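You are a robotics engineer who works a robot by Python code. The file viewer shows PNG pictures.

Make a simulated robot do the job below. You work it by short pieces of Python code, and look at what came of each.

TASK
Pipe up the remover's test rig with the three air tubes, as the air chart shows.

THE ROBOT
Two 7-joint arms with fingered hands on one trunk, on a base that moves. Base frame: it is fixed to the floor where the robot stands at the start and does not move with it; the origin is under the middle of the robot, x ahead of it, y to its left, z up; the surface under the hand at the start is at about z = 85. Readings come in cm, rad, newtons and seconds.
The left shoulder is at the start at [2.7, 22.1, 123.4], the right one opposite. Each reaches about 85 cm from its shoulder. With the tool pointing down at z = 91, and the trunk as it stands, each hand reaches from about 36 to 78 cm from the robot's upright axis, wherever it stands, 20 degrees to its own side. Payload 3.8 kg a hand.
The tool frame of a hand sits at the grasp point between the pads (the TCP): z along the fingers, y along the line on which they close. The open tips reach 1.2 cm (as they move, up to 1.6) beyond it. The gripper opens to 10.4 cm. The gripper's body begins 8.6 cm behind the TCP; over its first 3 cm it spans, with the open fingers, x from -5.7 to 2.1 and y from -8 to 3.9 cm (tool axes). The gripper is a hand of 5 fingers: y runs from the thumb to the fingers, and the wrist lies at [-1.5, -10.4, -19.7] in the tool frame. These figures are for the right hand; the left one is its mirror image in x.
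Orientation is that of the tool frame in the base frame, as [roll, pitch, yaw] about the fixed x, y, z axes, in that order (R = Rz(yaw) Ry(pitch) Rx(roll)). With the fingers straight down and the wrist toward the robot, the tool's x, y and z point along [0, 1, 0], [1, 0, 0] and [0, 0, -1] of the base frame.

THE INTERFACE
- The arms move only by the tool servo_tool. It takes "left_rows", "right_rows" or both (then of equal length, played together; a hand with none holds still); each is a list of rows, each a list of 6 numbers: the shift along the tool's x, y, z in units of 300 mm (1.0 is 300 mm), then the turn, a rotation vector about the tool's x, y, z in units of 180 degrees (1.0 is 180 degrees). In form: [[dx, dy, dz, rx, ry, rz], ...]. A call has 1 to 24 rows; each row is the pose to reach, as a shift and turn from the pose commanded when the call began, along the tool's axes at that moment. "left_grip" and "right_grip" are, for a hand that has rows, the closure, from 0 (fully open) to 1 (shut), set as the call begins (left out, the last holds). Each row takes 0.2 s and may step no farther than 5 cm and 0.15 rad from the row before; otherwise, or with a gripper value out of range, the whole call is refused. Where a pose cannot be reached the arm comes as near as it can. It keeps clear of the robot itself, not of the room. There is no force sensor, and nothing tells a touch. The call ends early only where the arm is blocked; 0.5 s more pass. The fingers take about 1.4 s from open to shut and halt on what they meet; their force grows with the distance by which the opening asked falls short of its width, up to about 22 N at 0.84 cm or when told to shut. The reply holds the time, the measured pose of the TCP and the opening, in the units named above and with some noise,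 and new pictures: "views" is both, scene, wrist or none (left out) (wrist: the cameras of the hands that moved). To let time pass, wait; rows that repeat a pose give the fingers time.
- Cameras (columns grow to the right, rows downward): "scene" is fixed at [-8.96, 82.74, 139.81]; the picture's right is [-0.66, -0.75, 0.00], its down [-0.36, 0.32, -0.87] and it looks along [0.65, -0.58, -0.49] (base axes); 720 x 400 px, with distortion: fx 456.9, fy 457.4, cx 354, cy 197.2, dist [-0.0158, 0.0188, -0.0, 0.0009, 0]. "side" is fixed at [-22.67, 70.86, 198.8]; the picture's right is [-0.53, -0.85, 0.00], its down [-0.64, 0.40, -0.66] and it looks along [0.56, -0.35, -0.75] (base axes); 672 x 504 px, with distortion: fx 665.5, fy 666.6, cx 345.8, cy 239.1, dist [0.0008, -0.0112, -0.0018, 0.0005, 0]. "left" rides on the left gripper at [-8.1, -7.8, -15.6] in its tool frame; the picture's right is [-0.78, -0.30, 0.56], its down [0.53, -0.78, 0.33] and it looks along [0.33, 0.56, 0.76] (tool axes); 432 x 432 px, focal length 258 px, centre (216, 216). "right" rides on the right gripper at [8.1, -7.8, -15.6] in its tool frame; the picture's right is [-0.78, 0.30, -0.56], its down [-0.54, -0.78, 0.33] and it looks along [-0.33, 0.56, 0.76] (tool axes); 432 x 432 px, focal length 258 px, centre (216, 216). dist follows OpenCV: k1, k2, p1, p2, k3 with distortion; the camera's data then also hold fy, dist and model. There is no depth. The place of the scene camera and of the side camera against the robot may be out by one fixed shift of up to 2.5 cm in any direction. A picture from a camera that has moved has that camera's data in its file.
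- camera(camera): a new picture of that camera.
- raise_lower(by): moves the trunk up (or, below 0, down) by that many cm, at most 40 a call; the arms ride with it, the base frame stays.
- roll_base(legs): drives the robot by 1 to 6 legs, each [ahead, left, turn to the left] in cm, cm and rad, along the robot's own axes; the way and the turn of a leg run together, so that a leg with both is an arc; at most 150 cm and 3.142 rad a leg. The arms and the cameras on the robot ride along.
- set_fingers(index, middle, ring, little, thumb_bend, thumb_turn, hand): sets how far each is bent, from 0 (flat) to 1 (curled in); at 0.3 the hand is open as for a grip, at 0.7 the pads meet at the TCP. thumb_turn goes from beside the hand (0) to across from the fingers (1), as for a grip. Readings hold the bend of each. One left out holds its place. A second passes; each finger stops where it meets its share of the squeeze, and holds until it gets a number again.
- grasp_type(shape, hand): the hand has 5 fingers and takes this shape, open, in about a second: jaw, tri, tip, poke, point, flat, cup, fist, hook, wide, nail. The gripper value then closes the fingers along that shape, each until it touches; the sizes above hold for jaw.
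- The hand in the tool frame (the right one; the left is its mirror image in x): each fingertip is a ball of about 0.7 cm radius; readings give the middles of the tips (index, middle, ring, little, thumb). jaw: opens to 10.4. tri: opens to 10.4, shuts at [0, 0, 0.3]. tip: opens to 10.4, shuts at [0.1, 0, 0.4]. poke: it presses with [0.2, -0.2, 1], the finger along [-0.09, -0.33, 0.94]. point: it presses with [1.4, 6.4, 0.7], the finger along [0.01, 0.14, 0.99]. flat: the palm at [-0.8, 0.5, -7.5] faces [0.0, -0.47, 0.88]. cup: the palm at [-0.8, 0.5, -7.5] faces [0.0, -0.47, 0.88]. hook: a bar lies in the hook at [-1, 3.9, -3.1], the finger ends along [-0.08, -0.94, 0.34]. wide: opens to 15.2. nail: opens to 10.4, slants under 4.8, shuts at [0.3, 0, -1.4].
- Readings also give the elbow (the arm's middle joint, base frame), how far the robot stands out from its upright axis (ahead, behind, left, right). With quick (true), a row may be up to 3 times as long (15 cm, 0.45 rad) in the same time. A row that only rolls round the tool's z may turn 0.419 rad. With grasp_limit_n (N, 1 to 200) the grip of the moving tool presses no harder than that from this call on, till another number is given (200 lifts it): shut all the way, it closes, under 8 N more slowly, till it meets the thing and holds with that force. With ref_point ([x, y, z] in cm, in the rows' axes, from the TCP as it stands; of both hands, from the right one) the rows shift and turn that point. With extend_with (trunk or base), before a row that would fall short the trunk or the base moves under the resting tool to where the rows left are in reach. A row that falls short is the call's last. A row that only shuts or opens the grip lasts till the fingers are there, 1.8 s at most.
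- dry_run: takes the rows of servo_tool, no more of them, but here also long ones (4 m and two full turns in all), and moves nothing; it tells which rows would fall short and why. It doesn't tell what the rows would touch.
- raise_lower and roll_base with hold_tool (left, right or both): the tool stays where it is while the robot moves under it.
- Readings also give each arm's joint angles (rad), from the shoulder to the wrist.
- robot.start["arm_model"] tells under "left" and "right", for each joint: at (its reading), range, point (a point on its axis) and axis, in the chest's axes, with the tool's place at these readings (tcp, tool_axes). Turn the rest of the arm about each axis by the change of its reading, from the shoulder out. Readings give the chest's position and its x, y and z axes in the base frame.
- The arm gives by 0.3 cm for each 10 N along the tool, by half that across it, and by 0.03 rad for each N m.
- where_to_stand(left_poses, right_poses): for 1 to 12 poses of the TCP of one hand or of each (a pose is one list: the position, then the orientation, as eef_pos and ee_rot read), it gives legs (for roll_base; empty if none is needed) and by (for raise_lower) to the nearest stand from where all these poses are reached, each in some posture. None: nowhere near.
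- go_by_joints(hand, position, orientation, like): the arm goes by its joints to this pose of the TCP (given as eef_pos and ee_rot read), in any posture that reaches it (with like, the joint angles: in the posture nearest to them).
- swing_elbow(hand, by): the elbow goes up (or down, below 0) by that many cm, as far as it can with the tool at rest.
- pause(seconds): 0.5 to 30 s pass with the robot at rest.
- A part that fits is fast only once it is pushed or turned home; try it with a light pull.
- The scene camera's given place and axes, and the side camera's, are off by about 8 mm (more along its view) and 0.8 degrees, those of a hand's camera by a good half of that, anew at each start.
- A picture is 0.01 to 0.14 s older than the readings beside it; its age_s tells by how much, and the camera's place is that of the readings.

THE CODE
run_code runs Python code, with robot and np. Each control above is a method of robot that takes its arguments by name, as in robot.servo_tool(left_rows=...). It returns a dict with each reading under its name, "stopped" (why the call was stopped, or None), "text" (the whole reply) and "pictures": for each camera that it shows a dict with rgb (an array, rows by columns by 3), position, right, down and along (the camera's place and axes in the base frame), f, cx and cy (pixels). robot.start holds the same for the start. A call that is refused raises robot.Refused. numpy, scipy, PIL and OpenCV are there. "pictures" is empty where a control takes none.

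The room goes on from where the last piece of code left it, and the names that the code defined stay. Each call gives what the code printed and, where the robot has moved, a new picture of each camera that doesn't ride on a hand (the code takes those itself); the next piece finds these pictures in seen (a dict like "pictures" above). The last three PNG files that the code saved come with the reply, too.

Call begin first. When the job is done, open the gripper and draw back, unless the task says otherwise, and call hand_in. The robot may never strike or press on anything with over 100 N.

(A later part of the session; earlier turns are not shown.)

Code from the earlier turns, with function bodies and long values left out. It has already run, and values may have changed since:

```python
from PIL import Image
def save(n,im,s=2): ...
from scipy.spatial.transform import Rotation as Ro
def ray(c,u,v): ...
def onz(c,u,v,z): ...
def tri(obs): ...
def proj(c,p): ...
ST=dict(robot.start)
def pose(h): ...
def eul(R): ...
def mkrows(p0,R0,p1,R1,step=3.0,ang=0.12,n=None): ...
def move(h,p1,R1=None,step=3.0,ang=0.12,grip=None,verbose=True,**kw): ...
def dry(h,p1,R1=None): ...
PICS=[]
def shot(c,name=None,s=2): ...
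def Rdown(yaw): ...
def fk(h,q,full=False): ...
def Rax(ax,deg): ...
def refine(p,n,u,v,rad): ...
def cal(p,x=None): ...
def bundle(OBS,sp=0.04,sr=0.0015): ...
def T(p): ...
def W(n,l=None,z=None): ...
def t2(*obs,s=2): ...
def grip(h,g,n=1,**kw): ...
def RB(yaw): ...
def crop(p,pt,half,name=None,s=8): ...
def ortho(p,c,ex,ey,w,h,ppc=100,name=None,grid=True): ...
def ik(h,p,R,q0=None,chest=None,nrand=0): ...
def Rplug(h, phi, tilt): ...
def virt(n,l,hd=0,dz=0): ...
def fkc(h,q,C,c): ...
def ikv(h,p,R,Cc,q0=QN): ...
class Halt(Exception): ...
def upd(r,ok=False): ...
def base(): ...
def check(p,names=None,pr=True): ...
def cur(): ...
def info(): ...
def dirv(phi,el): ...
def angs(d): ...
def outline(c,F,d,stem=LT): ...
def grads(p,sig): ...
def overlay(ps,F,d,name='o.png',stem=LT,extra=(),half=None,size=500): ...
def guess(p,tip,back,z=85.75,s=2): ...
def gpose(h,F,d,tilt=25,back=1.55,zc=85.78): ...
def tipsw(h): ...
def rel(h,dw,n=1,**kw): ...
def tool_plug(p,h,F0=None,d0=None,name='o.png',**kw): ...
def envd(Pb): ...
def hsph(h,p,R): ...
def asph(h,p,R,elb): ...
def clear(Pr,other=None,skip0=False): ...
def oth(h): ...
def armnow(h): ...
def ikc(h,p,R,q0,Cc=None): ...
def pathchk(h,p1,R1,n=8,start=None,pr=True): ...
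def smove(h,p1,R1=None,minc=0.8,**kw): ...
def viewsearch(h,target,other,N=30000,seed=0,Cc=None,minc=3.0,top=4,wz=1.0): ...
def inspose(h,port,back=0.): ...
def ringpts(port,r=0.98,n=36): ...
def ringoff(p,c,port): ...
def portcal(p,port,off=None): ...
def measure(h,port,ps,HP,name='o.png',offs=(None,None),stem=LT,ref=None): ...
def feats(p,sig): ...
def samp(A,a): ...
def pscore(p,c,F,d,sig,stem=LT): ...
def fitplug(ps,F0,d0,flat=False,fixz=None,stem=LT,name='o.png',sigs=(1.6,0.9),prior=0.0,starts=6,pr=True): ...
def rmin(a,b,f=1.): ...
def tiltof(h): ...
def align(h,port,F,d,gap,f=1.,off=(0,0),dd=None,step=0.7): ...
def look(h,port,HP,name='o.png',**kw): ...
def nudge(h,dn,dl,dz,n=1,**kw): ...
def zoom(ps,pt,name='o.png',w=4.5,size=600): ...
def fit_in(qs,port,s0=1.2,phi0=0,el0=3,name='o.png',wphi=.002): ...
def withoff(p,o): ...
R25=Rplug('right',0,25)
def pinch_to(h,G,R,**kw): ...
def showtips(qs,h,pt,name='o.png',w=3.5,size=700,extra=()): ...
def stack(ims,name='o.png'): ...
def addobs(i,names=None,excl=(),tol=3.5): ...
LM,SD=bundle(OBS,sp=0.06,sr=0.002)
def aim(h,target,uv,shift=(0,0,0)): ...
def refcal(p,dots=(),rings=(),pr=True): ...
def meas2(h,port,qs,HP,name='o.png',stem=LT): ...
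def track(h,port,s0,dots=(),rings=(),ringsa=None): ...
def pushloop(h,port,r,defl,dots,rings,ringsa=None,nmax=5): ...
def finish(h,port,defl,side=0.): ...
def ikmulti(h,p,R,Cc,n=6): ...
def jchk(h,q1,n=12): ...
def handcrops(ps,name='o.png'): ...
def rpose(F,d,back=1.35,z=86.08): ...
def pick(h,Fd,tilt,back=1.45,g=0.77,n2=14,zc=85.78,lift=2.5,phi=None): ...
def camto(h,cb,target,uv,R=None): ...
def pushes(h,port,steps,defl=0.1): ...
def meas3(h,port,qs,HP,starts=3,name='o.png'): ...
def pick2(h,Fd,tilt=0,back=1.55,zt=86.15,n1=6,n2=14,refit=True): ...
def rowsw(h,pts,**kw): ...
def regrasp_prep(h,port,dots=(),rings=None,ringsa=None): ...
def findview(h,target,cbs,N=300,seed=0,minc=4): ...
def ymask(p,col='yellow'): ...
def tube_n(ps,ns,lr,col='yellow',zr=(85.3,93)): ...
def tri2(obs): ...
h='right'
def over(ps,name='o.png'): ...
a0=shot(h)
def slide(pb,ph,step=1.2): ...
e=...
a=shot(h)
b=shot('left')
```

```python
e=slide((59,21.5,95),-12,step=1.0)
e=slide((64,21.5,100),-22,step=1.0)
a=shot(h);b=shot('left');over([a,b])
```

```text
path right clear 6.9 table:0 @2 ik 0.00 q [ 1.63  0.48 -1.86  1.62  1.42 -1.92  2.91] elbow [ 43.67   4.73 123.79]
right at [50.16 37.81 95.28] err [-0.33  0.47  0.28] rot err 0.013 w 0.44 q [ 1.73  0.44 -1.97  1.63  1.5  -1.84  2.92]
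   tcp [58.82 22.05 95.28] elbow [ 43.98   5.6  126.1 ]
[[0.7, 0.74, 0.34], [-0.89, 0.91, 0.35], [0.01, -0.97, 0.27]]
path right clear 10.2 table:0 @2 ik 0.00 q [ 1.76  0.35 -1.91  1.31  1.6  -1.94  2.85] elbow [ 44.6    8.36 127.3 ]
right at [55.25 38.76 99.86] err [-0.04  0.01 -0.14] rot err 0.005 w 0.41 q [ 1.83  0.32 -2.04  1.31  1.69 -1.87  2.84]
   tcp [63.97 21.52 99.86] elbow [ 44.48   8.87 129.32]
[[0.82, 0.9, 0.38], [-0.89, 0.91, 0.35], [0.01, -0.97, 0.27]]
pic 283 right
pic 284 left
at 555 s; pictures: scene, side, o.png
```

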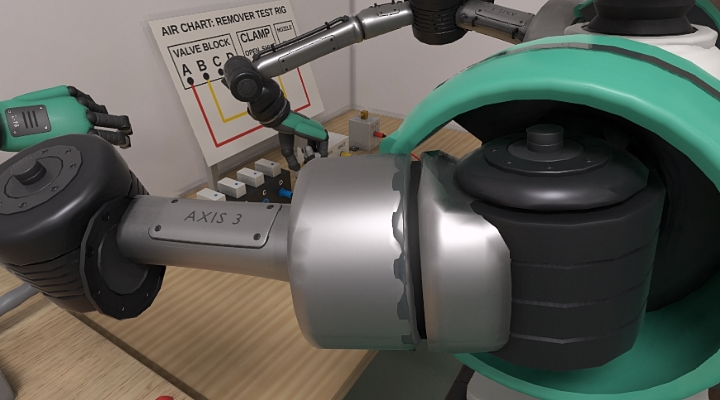

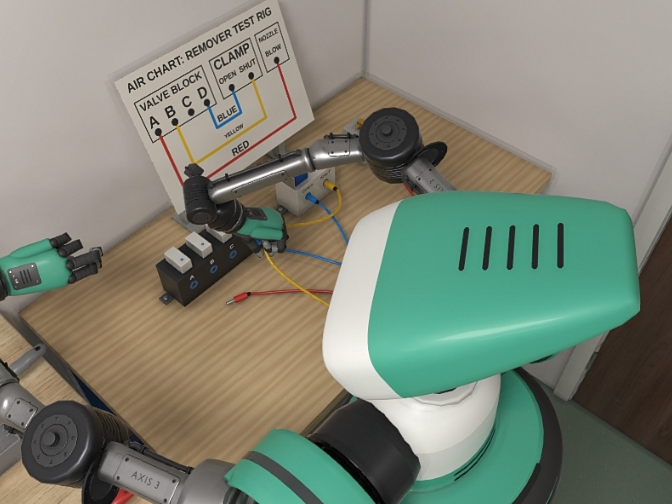

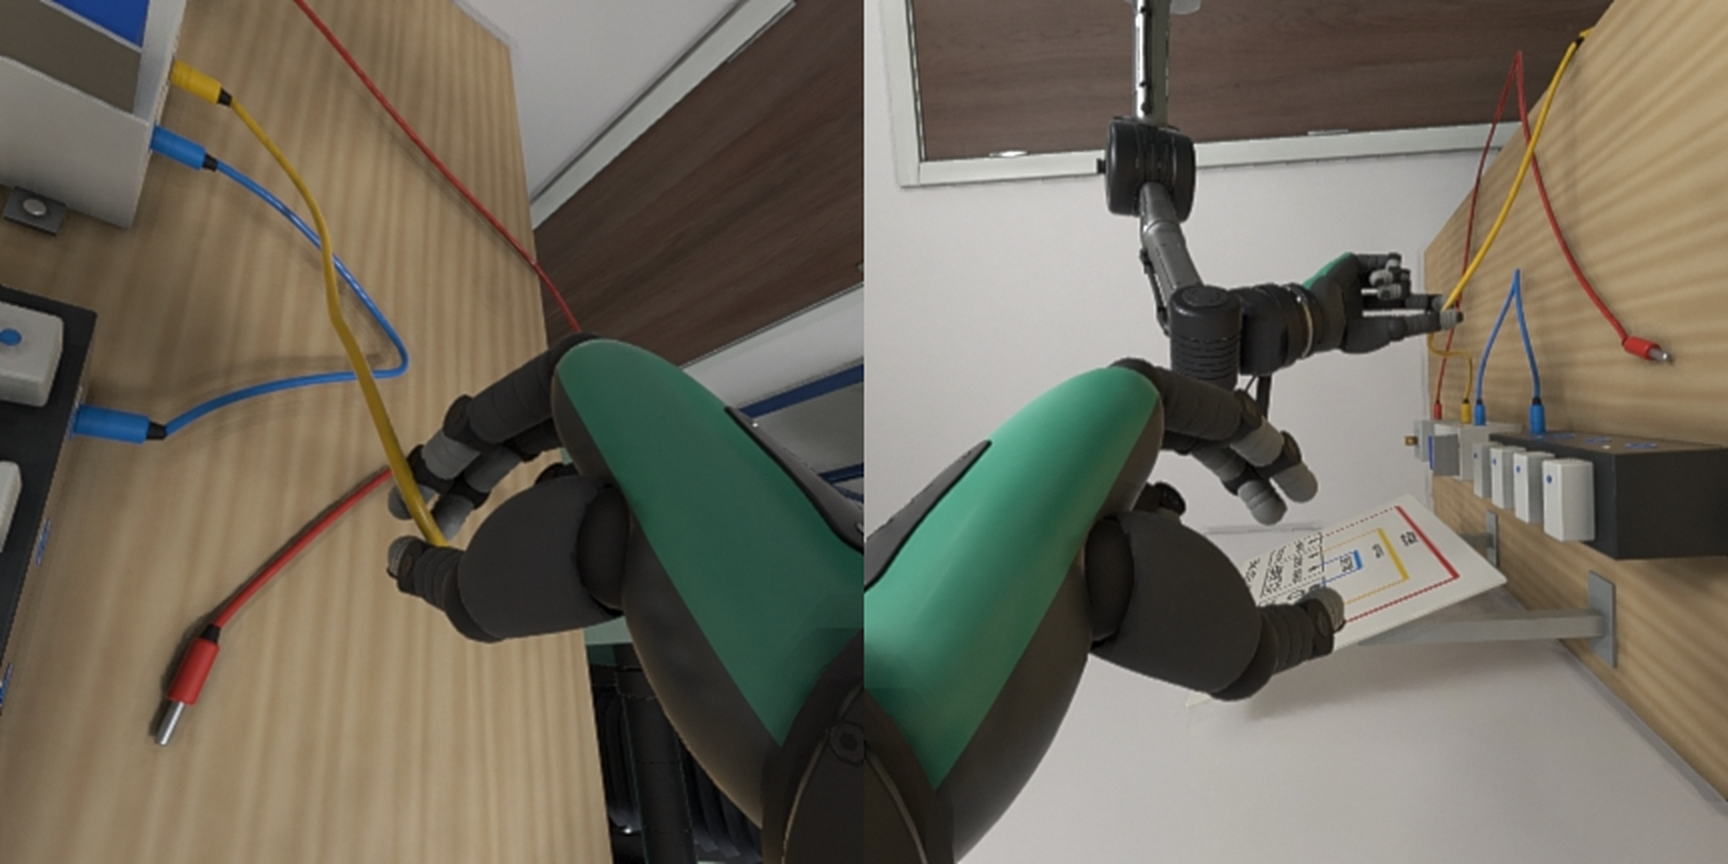

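```python
def slide2(pb,ph,th,step=1.0):
    p1=W(*pb);R=Rplug(h,ph,0)@Ro.from_euler('x',th,degrees=True).as_matrix()
    smove(h,p1,R,step=step,ang=.08,minc=.5);e=np.linalg.norm(pose(h)[0]-p1);t=np.array(ST[h+'_fingertips']);print(t[[0,1,4]].tolist())
    return t[0,1]
e=slide2((65,23,99),-25,30)
if e<1.25:e=slide2((65,28,98),-25,32)
a=shot(h);b=shot('left');over([a,b])
```

```text
path right clear 9.2 valve:0 @7 ik 0.00 q [ 1.81  0.66 -1.91  1.6   1.68 -1.46  2.9 ] elbow [ 40.72  -0.07 128.25]
right at [55.85 40.42 99.23] err [ 0.03 -0.05  0.23] rot err 0.003 w 0.34 q [ 1.83  0.67 -1.92  1.61  1.7  -1.47  2.9 ]
   tcp [65.01 22.94 99.23] elbow [ 40.34  -0.12 128.65]
[[0.82, 0.9, 0.38], [-0.8, 0.97, 0.36], [0.01, -0.97, 0.27]]
path right clear 8.8 valve:0 @7 ik 0.00 q [ 1.79  0.56 -1.9   1.57  1.7  -1.42  2.98] elbow [ 42.39   2.56 127.66]
right at [54.55 45.09 97.81] err [ 0.15 -0.18 -0.19] rot err 0.007 w 0.45 q [ 1.8   0.56 -1.91  1.58  1.7  -1.41  2.98]
   tcp [65.09 27.79 97.81] elbow [ 42.36   2.47 127.52]
[[0.88, 0.91, 0.39], [-0.9, 0.8, 0.24], [0.01, -0.97, 0.27]]
pic 285 right
pic 286 left
at 560 s; pictures: scene, side, o.png
```

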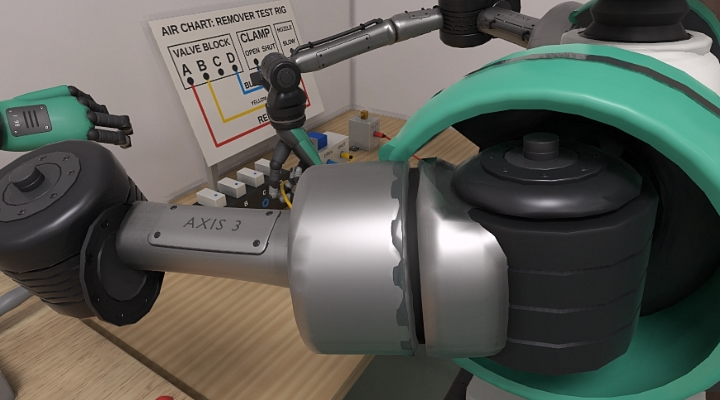

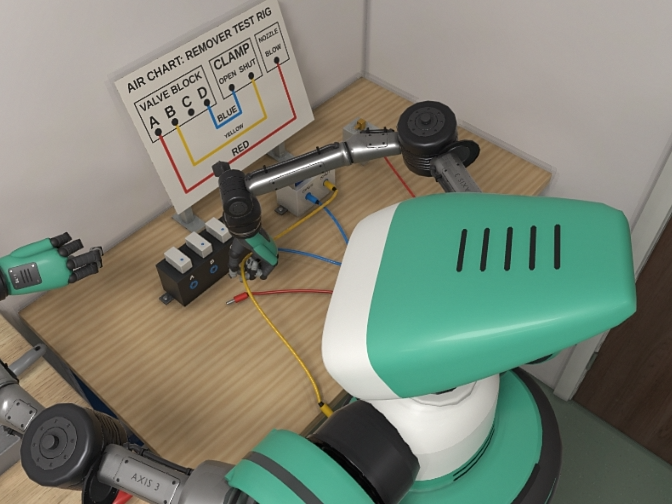

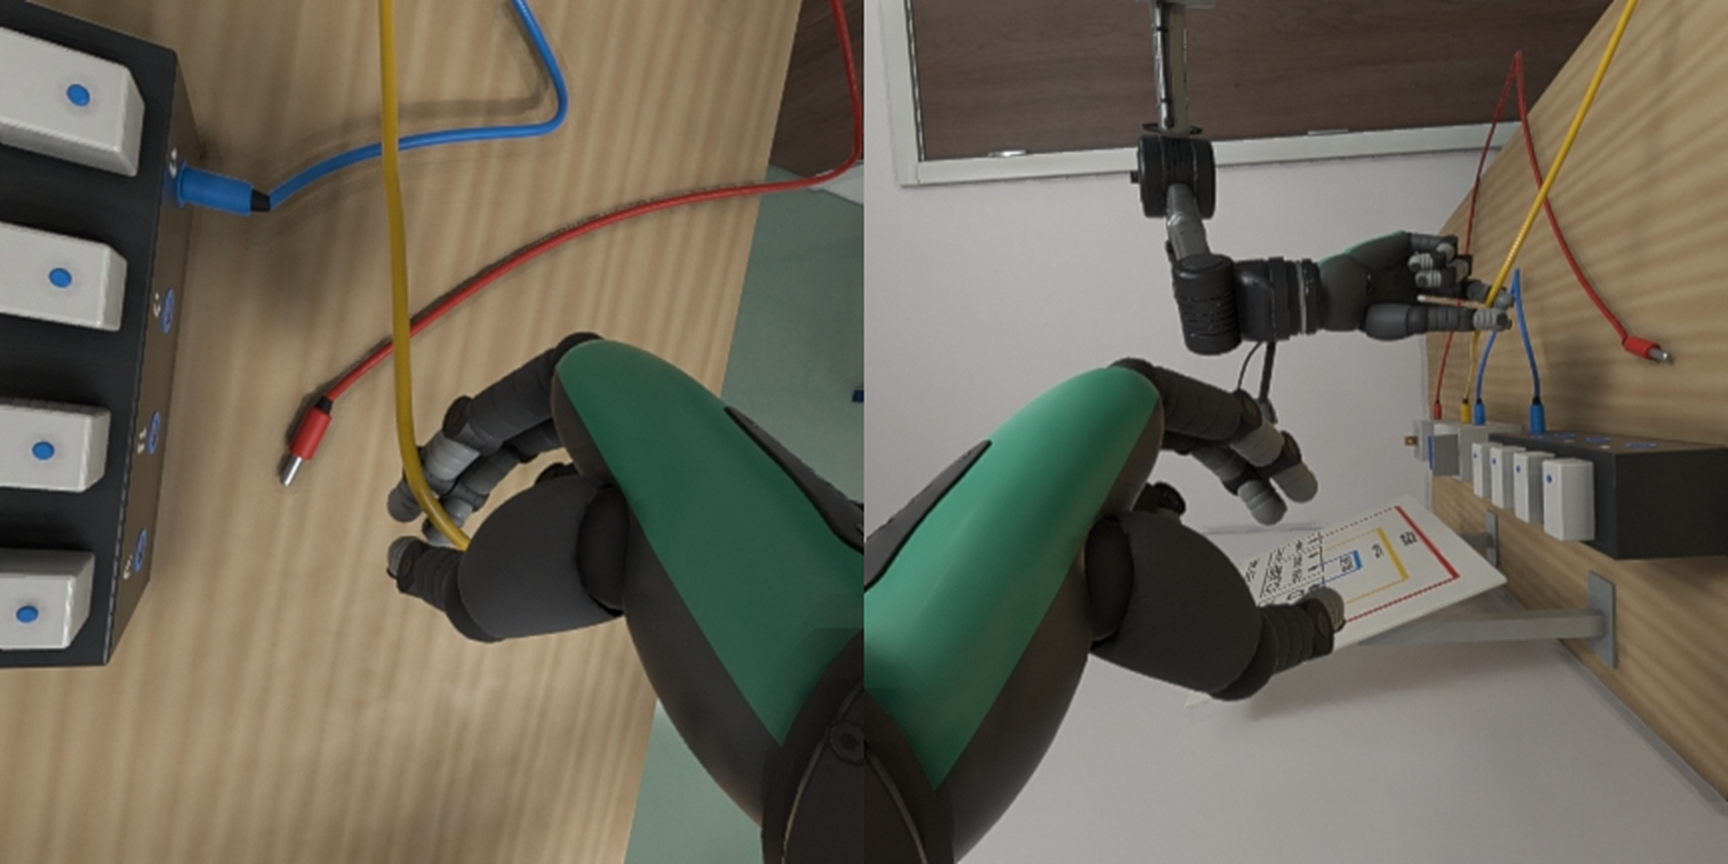

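```python
e=slide2((65,33,96),-18,32)
if e<1.25:e=slide2((64.5,38,93.5),-14,32)
a=shot(h);b=shot('left');over([a,b])
```

```text
path right clear 8.3 valve:0 @7 ik 0.00 q [ 1.75  0.42 -1.9   1.49  1.69 -1.39  2.91] elbow [ 44.08   6.36 126.57]
right at [52.9  49.9  95.98] err [-0.09 -0.17 -0.02] rot err 0.013 w 0.35 q [ 1.74  0.43 -1.89  1.5   1.68 -1.39  2.92]
   tcp [64.87 32.87 95.98] elbow [ 43.64   6.16 126.45]
[[0.86, 0.84, 0.37], [-0.87, 0.87, 0.37], [0.09, -1.02, 0.28]]
path right clear 7.3 table:0 @7 ik 0.00 q [ 1.68  0.28 -1.89  1.39  1.66 -1.37  2.9 ] elbow [ 45.26  10.35 124.8 ]
right at [51.23 54.7  93.69] err [ 0.14 -0.02  0.19] rot err 0.005 w 0.45 q [ 1.7   0.27 -1.91  1.38  1.68 -1.36  2.9 ]
   tcp [64.63 37.94 93.69] elbow [ 45.04  10.89 125.11]
[[0.79, 0.97, 0.45], [-0.87, 0.87, 0.37], [0.01, -1.0, 0.35]]
pic 287 right
pic 288 left
at 564 s; pictures: scene, side, o.png
```

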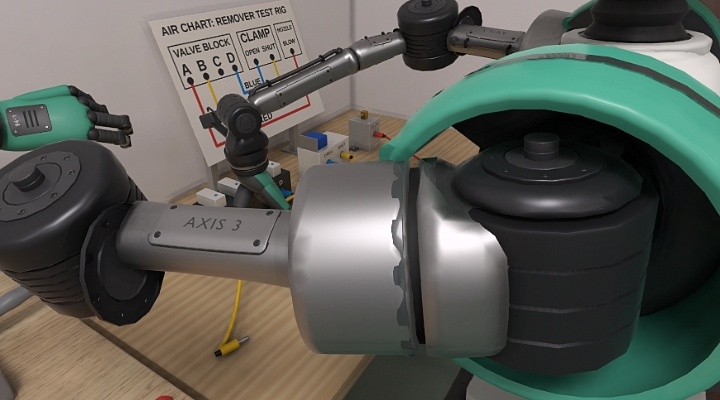

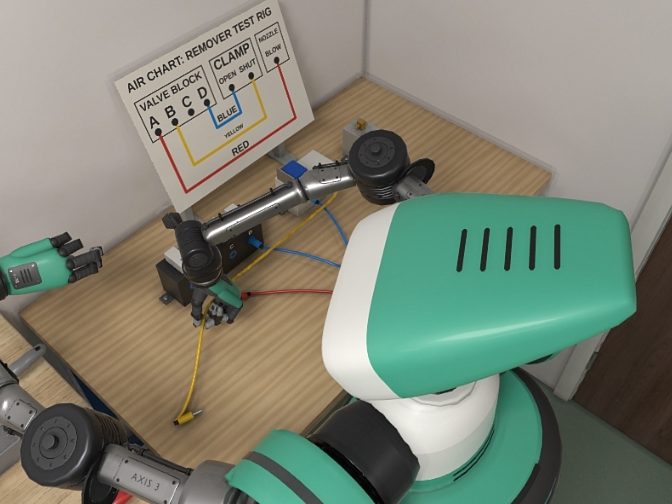

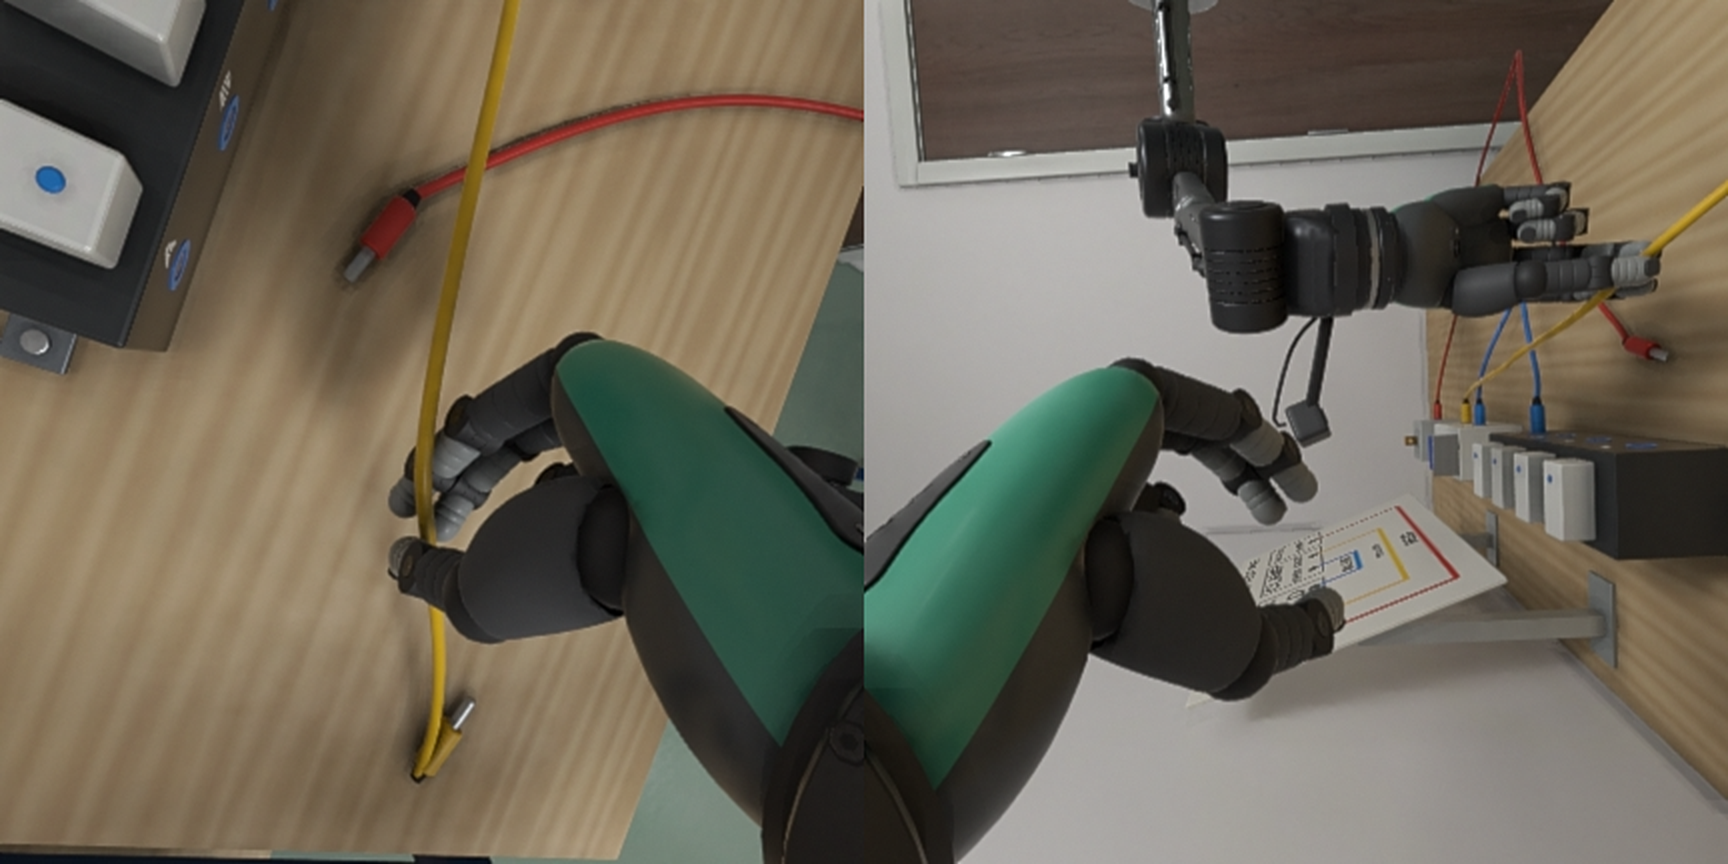

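```python
e=slide2((60,34,90),-20,25)
e=slide2((59.5,33.5,87.2),-20,15)
grip(h,0.7)
nudge(h,0,0,7,n=4)
a=shot(h);b=shot('left');over([a,b])
```

```text
path right clear 4.0 table:0 @7 ik 0.00 q [ 2.02  0.09 -2.44  1.56  2.09 -1.04  3.  ] elbow [ 44.3   14.91 133.32]
right at [47.66 49.97 89.91] err [-0.25  0.36 -0.09] rot err 0.010 w 0.41 q [ 2.    0.1  -2.42  1.55  2.05 -1.04  3.01]
   tcp [59.87 34.42 89.91] elbow [ 44.58  15.11 133.35]
[[0.78, 0.78, 0.43], [-0.87, 0.87, 0.37], [0.01, -1.0, 0.35]]
path right clear 1.2 table:0 @7 ik 0.00 q [ 1.92 -0.06 -2.49  1.39  2.14 -1.16  2.98] elbow [ 44.84  19.16 130.86]
right at [47.71 48.96 87.38] err [ 0.14 -0.03  0.18] rot err 0.005 w 0.36 q [ 1.89  0.   -2.42  1.4   2.06 -1.22  3.  ]
   tcp [59.63 33.44 87.38] elbow [ 44.92  17.68 129.96]
[[0.97, 0.92, 0.44], [-0.87, 0.87, 0.37], [0.01, -1.0, 0.35]]
right w 3.18 bend [0.57, 0.58, 0.95, 0.96, 0.57, 1.0]
moved [ 0.12 -0.02  6.85] tcp [59.72 33.41 94.21] w 3.18
pic 289 right
pic 290 left
at 570 s; pictures: scene, side, o.png
```

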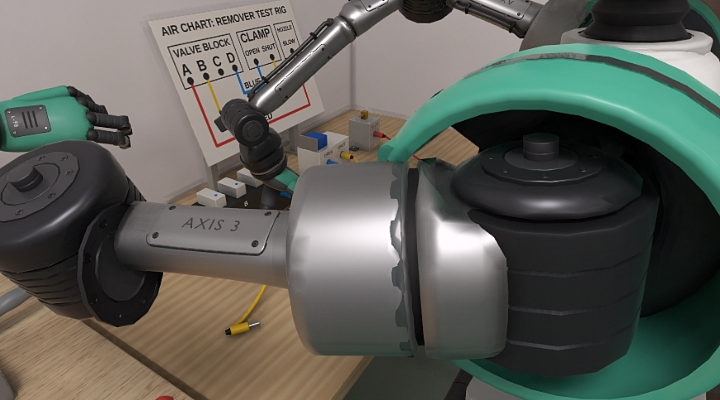

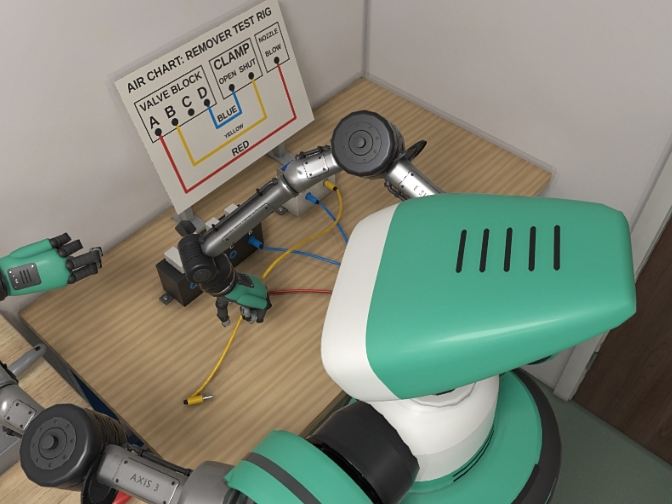

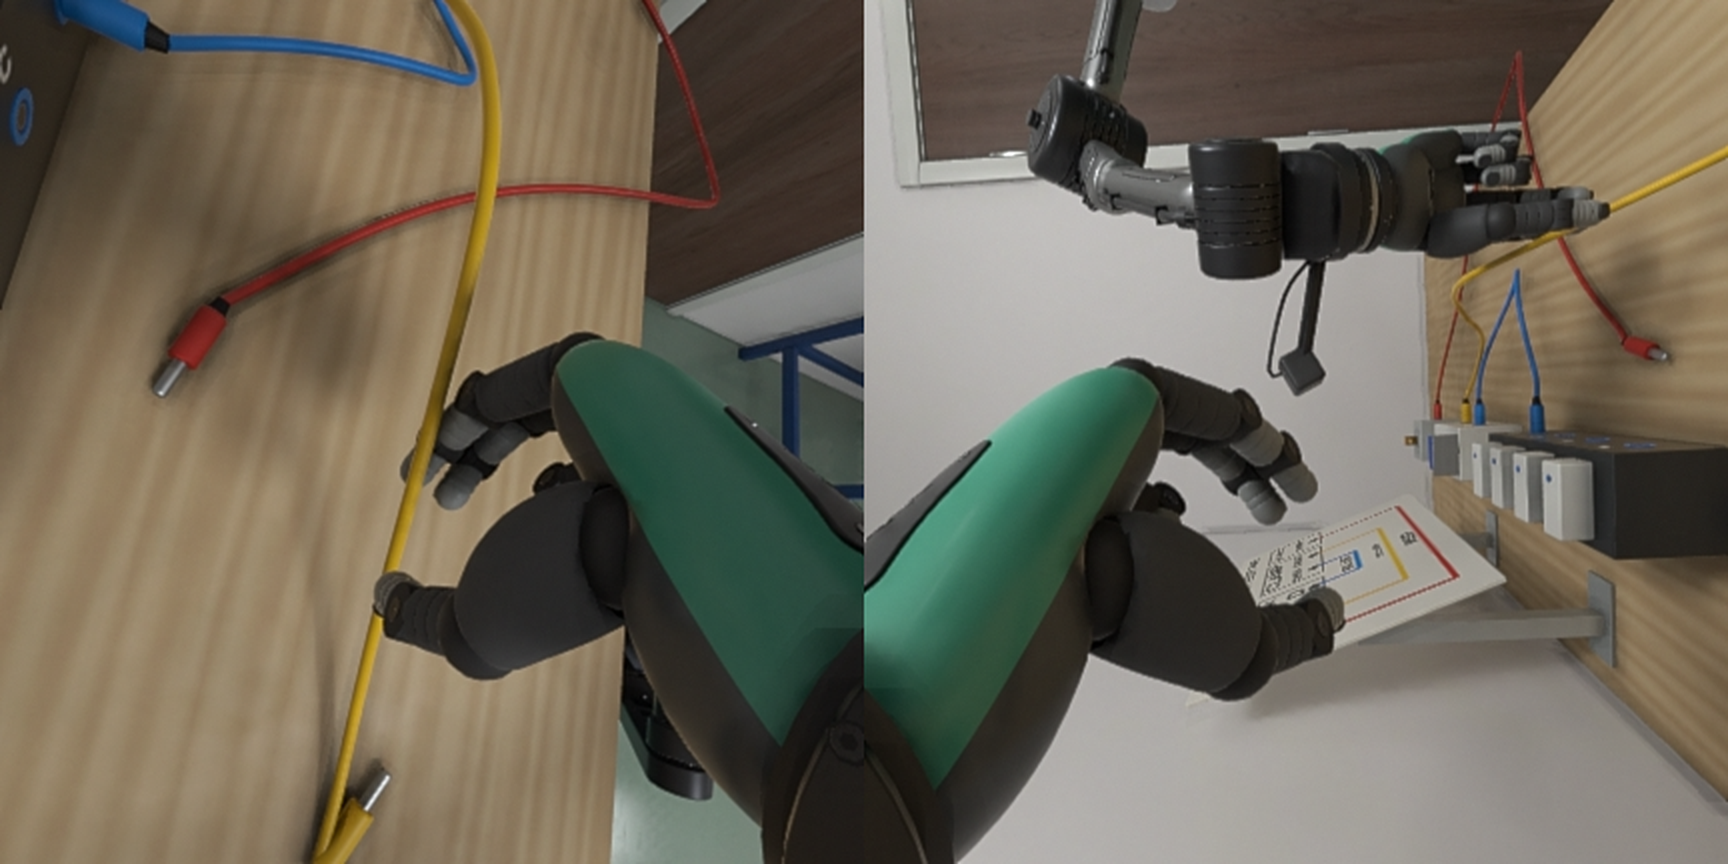

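```python
smove(h,W(59,33.5,88.5),Rplug(h,-8,0)@Ro.from_euler('x',8,degrees=True).as_matrix(),step=1.2,ang=.08,minc=.5)
a0=shot(h)
nudge(h,-2.5,1.5,0.5,n=4)
a=shot(h);b=shot('left');over([a0,a,b])
```

```text
path right clear 2.9 table:0 @7 ik 0.00 q [ 1.9  -0.05 -2.39  1.4   1.96 -1.34  2.9 ] elbow [ 45.07  19.28 129.99]
right at [46.85 48.8  88.67] err [-0.24 -0.04  0.17] rot err 0.003 w 3.18 q [ 1.81  0.02 -2.28  1.4   1.82 -1.42  2.94]
   tcp [58.76 33.53 88.67] elbow [ 45.44  17.36 128.33]
pic 291 right
moved [-2.31  1.55  0.34] tcp [56.45 35.07 89.01] w 3.18
pic 292 right
pic 293 left
at 573 s; pictures: scene, side
```

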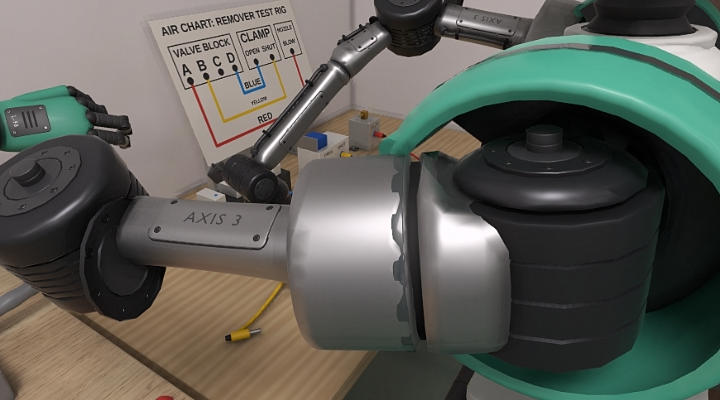

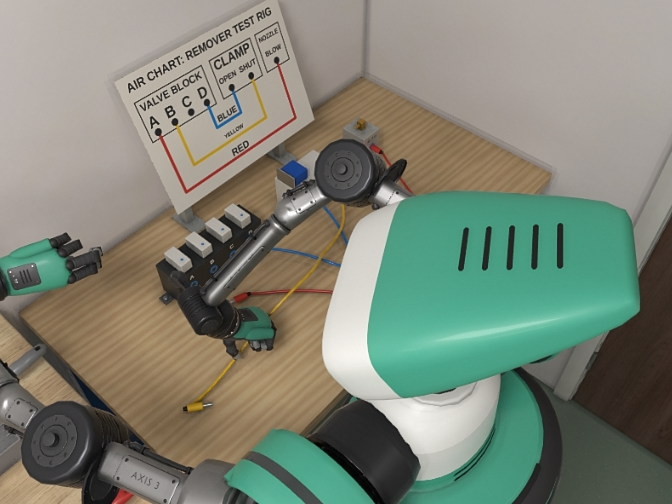

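View o.png

```text
The path o.png is not an absolute path, it should start with `/`. Maybe you meant /o.png?
```

```python
over([a0,a])
```

```text
at 573 s; pictures: o.png
```

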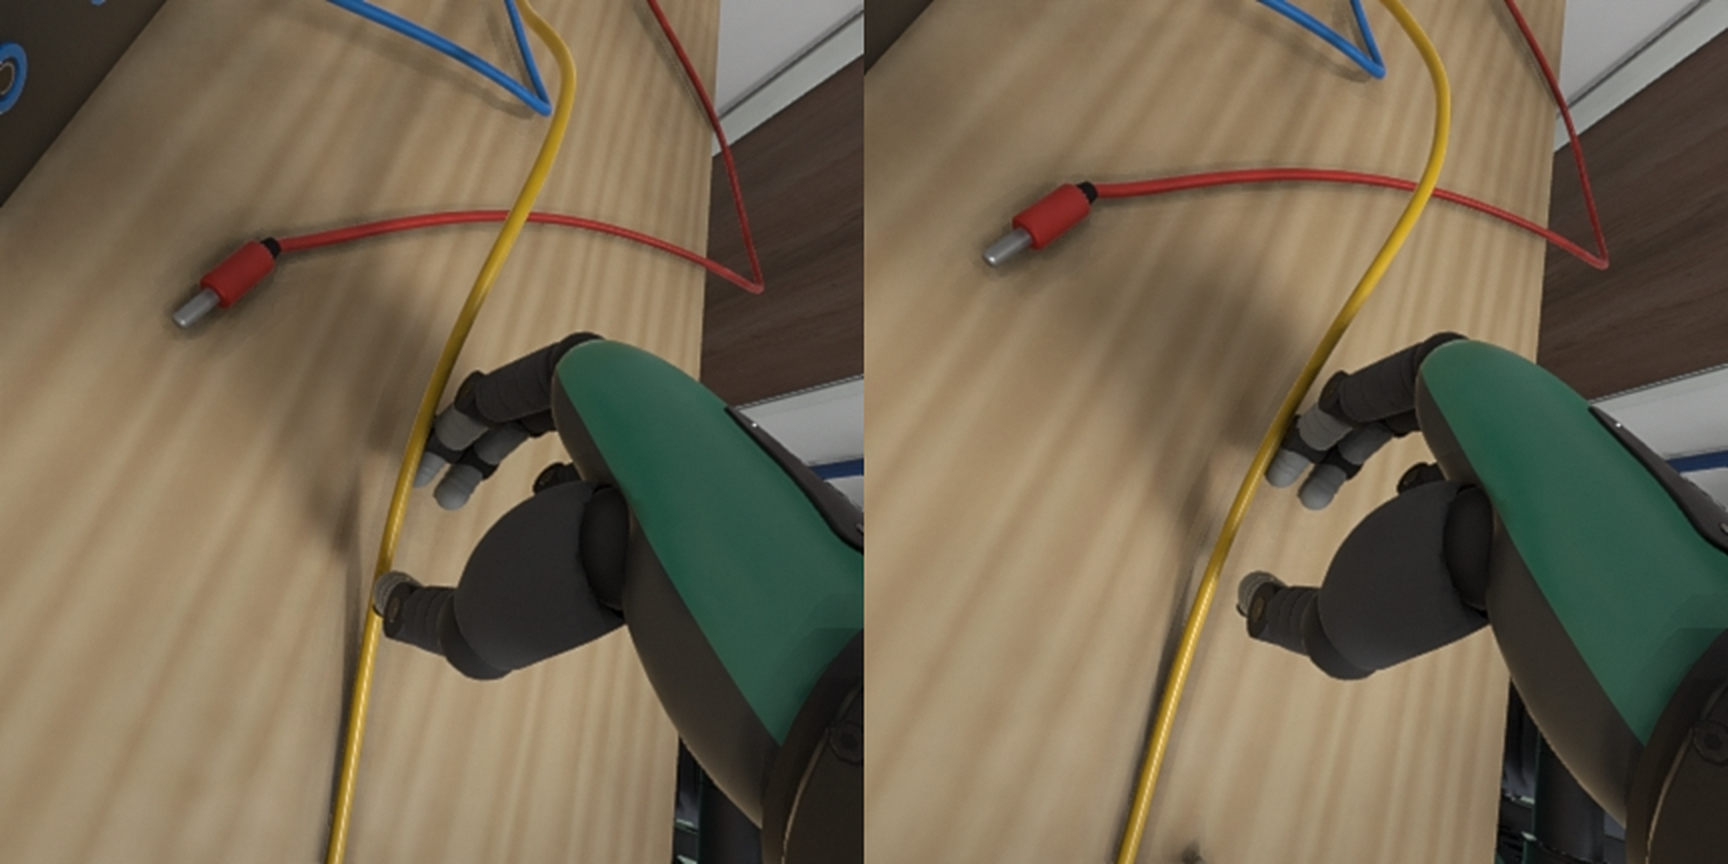

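```python
smove(h,W(54.5,35.5,91),Rplug(h,5,0),step=1.0,ang=.08,minc=.5)
smove(h,W(55,37,97),Rplug(h,20,0),step=1.5,ang=.1,minc=.5)
a=shot(h);b=shot('left');over([a,b])
```

```text
path right clear 3.2 table:0 @2 ik 0.00 q [ 1.91 -0.1  -2.29  1.54  1.81 -1.5   2.93] elbow [ 44.54  20.94 131.  ]
right at [42.05 49.51 91.11] err [-0.16  0.02  0.11] rot err 0.009 w 3.18 q [ 1.84 -0.04 -2.2   1.56  1.71 -1.59  2.94]
   tcp [54.36 35.57 91.11] elbow [ 44.94  19.32 129.31]
path right clear 6.3 table:0 @2 ik 0.00 q [ 1.98 -0.01 -2.13  1.67  1.66 -1.6   2.76] elbow [ 44.23  18.45 133.32]
right at [42.28 50.89 96.82] err [ 0.02 -0.18 -0.18] rot err 0.008 w 3.18 q [ 1.92  0.03 -2.08  1.68  1.6  -1.66  2.77]
   tcp [54.97 36.82 96.82] elbow [ 44.46  17.27 131.93]
pic 294 right
pic 295 left
at 576 s; pictures: scene, side, o.png
```

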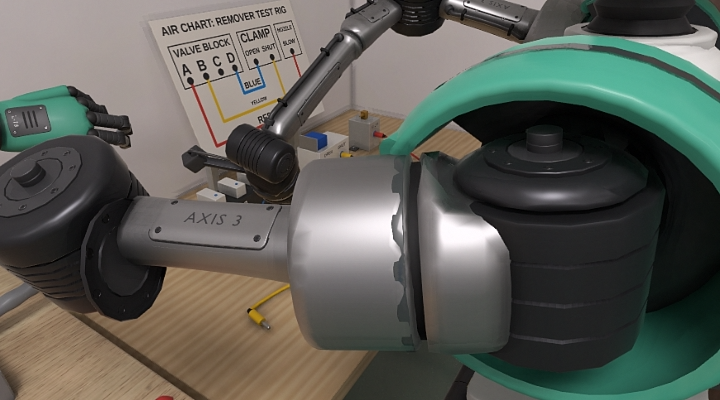

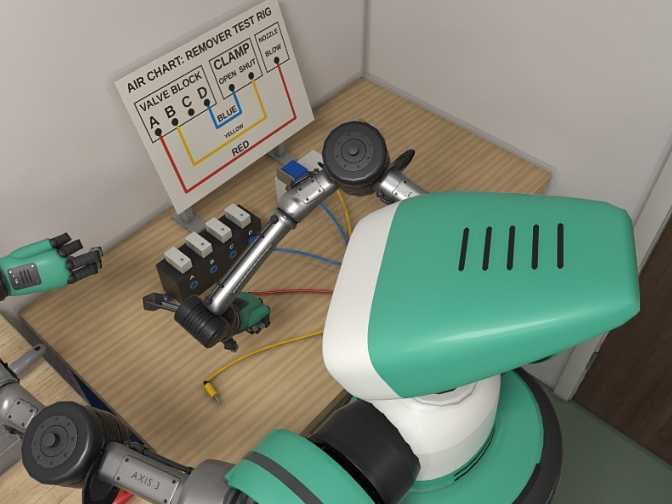

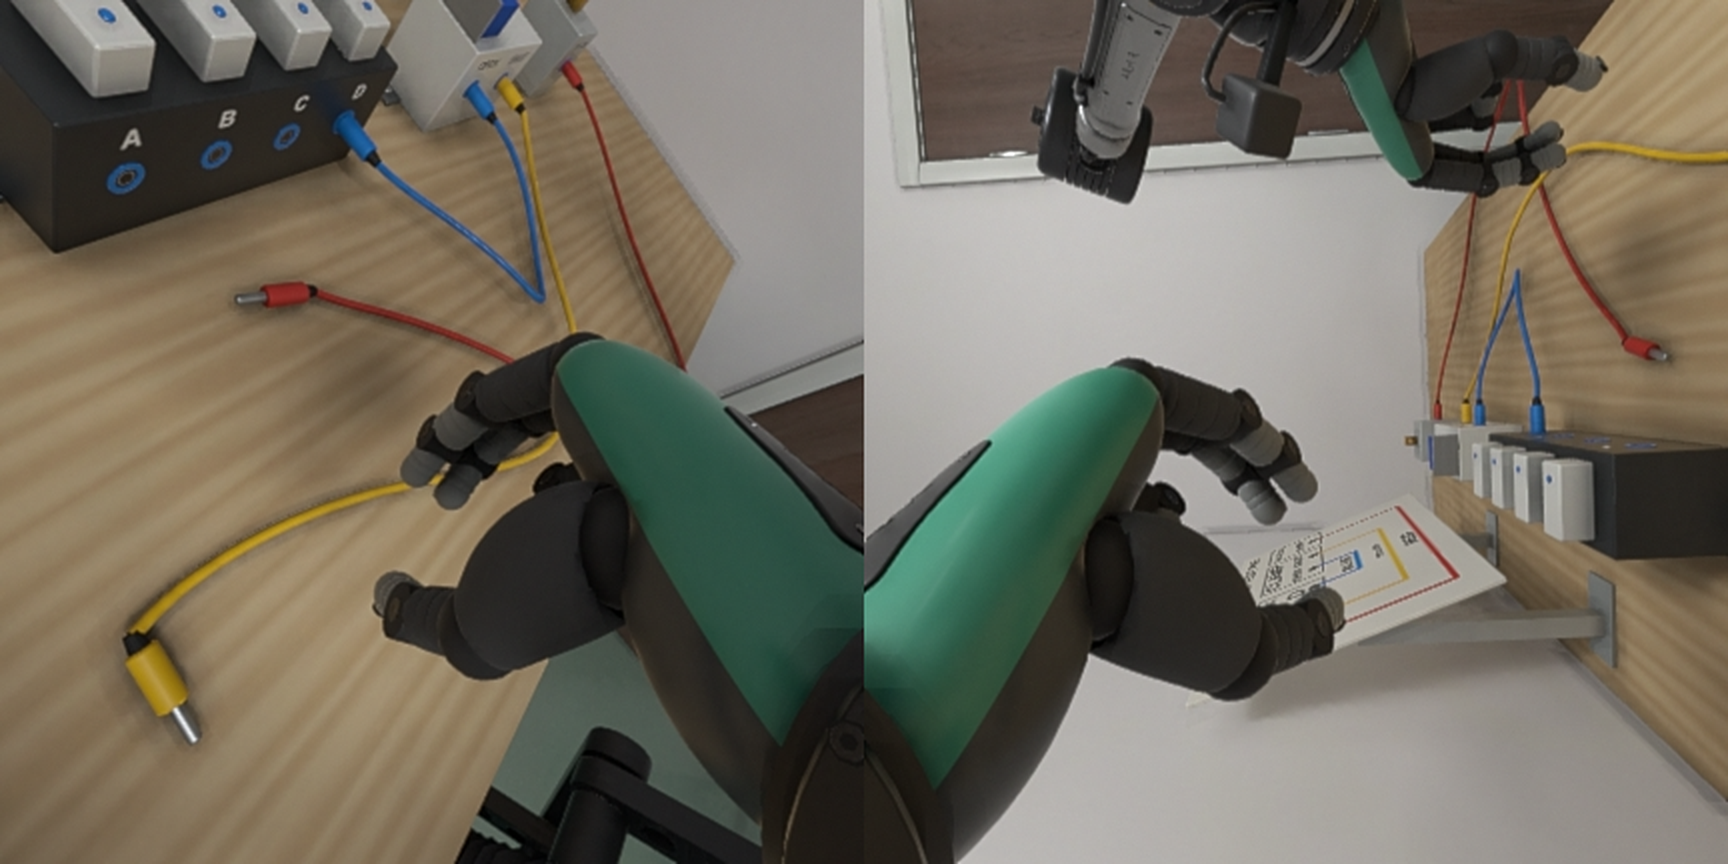

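```python
COL='yellow';Y2=guess(a,(194,742),(131,636));Y2=fitplug([a],*Y2,flat=True,fixz=85.8,name='a.png')
COL='red';R1=guess(a,(236,299),(317,291));R1=fitplug([a],*R1,flat=True,fixz=85.8,name='f.png')
pg,Rg=gpose(h,*R1,tilt=0,back=1.5,zc=85.85)
pathchk(h,pg+[0,0,6],Rg)
pathchk(h,pg,Rg)
```

```text
Traceback (most recent call last):
  File "code30", line 30, in <lambda>
    f=lambda x:-sum(pscore(p,c,*un(x),sig,stem) for p,c in zip(ps,cs))+(prior+1e-4)*((x-x0)**2).sum()
                ~~~^^^^^^^^^^^^^^^^^^^^^^^^^^^^^^^^^^^^^^^^^^^^^^^^^^^
  File "code30", line 30, in <genexpr>
    f=lambda x:-sum(pscore(p,c,*un(x),sig,stem) for p,c in zip(ps,cs))+(prior+1e-4)*((x-x0)**2).sum()
                    ~~~~~~^^^^^^^^^^^^^^^^^^^^^
  File "code30", line 17, in pscore
    a,b,K=outline(c,F,d,stem);gx,gy=feats(p,sig)
          ~~~~~~~^^^^^^^^^^^^
  File "code20", line 13, in outline
    for t in np.linspace(0.15,LS-.15,10):Pn.append((F-t*d+sg*RS*s,sg*s,0))
                                                          ~~~~~^~
ValueError: setting an array element with a sequence. The requested array has an inhomogeneous shape after 3 dimensions. The detected shape was (9, 2, 13) + inhomogeneous part.
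at 576 s; pictures: none, as the robot has not moved
```

```python
RS=0.65
COL='yellow';Y2=guess(a,(194,742),(131,636));Y2=fitplug([a],*Y2,flat=True,fixz=85.8,name='a.png')
COL='red';R1=guess(a,(236,299),(317,291));R1=fitplug([a],*R1,flat=True,fixz=85.8,name='f.png')
pg,Rg=gpose(h,*R1,tilt=0,back=1.5,zc=85.85)
pathchk(h,pg+[0,0,6],Rg)
pathchk(h,pg,Rg)
```

```text
plug F [55.12 44.72 85.8 ] phi,el [169.16   0.  ] score 0.664
plug F [68.54 27.27 85.8 ] phi,el [70.48  0.  ] score 0.736
path right clear 3.9 valve:1 @8 ik 0.00 q [ 1.97  0.39 -2.38  1.73  1.04 -0.96  1.94] elbow [ 43.14   6.33 132.05]
path right clear 1.2 table:0 @7 ik 0.00 q [ 1.85  0.31 -2.45  1.63  0.95 -0.89  2.05] elbow [ 44.46   8.43 128.9 ]
at 576 s; pictures: a.png, f.png
```

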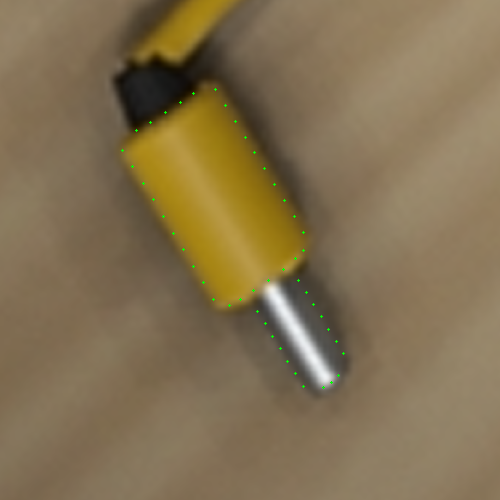

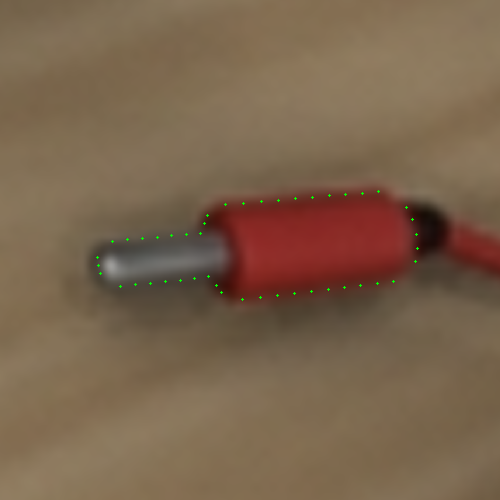

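```python
RLobs=PICS[264]['tR']
def workspheres(port):
    out=[];q=np.array(ST['right_joint angles'])
    for p,R in [(LM[port]+W(-8,0,-3.3),Rplug('right',-20,0)),(LM[port]+W(-8,0,-3.3),Rplug('right',10,0)),(LM[port]+W(-2.4,0,.45),Rplug('right',0,0)),(LM[port]+W(-1.5,0,0),R25),(LM[port]+W(-4.3,0,3.2),R25)]:
        q,e,el=ikc('right',p,R,q);print('  R',e.round(2),q,el,clear(asph('right',p,R,el)));out.append(asph('right',p,R,el))
    return (np.vstack([r_[0] for r_ in out]),np.concatenate([r_[1] for r_ in out]))
WA=workspheres('A')
for cb in [(61,60,101.5),(61,62,102),(62,64,103),(63,62,101)]:
  for uv in [(355,90),(330,100),(360,130)]:
    p,R=camto('left',cb,LM['A'],uv,RLobs)
    q,e,el=ikc('left',p,R,np.array(ST['left_joint angles']));S_=asph('left',p,R,el)
    D_=np.linalg.norm(S_[0][:,None]-WA[0][None],axis=2)-S_[1][:,None]-WA[1][None]
    print(cb,uv,'tcp',T(p),'e %.2f'%e,'el',el,'env',clear(S_),'arm %.1f'%D_.min(),'minz',(S_[0][:,2]-S_[1]).round(0))
```

```text
R 0.01 [ 1.38 -0.3  -2.13  0.32  1.61 -1.74  2.56] [ 42.45  26.74 116.66] (np.float64(-0.0818004052156196), 'table:0')
  R 0.0 [ 1.58 -0.06 -2.18  0.99  1.46 -1.54  2.49] [ 45.31  19.78 121.58] (np.float64(-0.0818004052156196), 'table:0')
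  R 0.48 [ 1.41 -0.35 -2.03  0.19  1.36 -1.64  2.16] [ 42.09  28.17 117.66] (np.float64(-0.21966291029644758), 'valve:1')
  R 0.0 [ 1.54 -0.04 -2.08  0.99  1.13 -1.53  2.88] [ 45.28  19.27 120.83] (np.float64(-0.22113336334033118), 'valve:0')
  R 0.0 [ 1.63  0.05 -2.05  1.22  1.16 -1.61  2.97] [ 45.7   16.75 123.61] (np.float64(2.578866636659666), 'valve:0')
(61, 60, 101.5) (355, 90) tcp [ 77.42  50.51 105.02] e 0.00 el [ 33.52  81.57 113.95] env (np.float64(0.38143337246175557), 'nbitems:5') arm -0.1 minz [103. 105. 105. 106. 105.  99. 103. 108. 109. 109. 109. 109. 107.]
(61, 60, 101.5) (330, 100) tcp [ 77.41  50.11 103.78] e 0.00 el [ 34.46  81.53 115.51] env (np.float64(0.4358474978374849), 'nbitems:5') arm -0.6 minz [102. 104. 105. 105. 105.  99. 103. 109. 109. 110. 110. 110. 109.]
(61, 60, 101.5) (360, 130) tcp [ 76.39  48.84 104.8 ] e 0.00 el [ 34.13  80.94 113.67] env (np.float64(0.3330803736033423), 'nbitems:5') arm -1.1 minz [103. 105. 105. 105. 105.  99. 103. 108. 108. 109. 109. 109. 107.]
(61, 62, 102) (355, 90) tcp [ 77.21  52.14 105.52] e 0.00 el [ 32.9   82.1  114.06] env (np.float64(-0.5775318747422444), 'nbitems:5') arm 1.6 minz [104. 105. 106. 106. 106.  99. 104. 109. 109. 109. 109. 109. 107.]
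(61, 62, 102) (330, 100) tcp [ 77.17  51.72 104.29] e 0.00 el [ 33.79  82.11 115.62] env (np.float64(-0.4979304833869316), 'nbitems:5') arm 1.1 minz [103. 104. 105. 106. 106.  99. 104. 109. 110. 110. 110. 110. 109.]
(61, 62, 102) (360, 130) tcp [ 76.13  50.5  105.31] e 0.00 el [ 33.62  81.52 114.  ] env (np.float64(-0.6202092309236198), 'nbitems:5') arm 0.7 minz [104. 105. 106. 106. 105.  99. 104. 108. 109. 109. 109. 109. 107.]
(62, 64, 103) (355, 90) tcp [ 77.8   53.4  106.18] e 0.00 el [ 33.41  81.96 114.59] env (np.float64(0.2695761243771102), 'nbitems:5') arm 3.2 minz [104. 106. 106. 107. 107. 100. 105. 109. 110. 110. 110. 110. 108.]
(62, 64, 103) (330, 100) tcp [ 77.72  52.98 104.97] e 0.00 el [ 34.16  81.92 115.85] env (np.float64(0.3490187345174718), 'nbitems:5') arm 2.6 minz [103. 105. 106. 107. 107. 100. 105. 110. 110. 111. 111. 111. 109.]
(62, 64, 103) (360, 130) tcp [ 76.66  51.81 105.98] e 0.00 el [ 34.2   81.35 114.63] env (np.float64(0.23401535449656308), 'nbitems:5') arm 2.2 minz [104. 106. 106. 107. 106. 100. 105. 109. 110. 110. 110. 110. 108.]
(63, 62, 101) (355, 90) tcp [ 78.72  51.42 104.66] e 0.00 el [ 34.47  80.39 113.2 ] env (np.float64(-1.4984066786685444), 'nbitems:5') arm 1.6 minz [103. 104. 105. 105. 104.  98. 103. 107. 108. 108. 108. 108. 106.]
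(63, 62, 101) (330, 100) tcp [ 78.64  50.97 103.46] e 0.00 el [ 35.16  80.29 114.15] env (np.float64(-1.4239755879369325), 'nbitems:5') arm 1.1 minz [102. 103. 104. 105. 105.  98. 103. 108. 108. 109. 109. 109. 107.]
(63, 62, 101) (360, 130) tcp [ 77.56  49.83 104.51] e 0.00 el [ 35.17  79.63 112.99] env (np.float64(-1.5412141268147102), 'nbitems:5') arm 0.5 minz [103. 104. 105. 105. 104.  98. 103. 107. 108. 108. 108. 108. 106.]
at 576 s; pictures: none, as the robot has not moved
```

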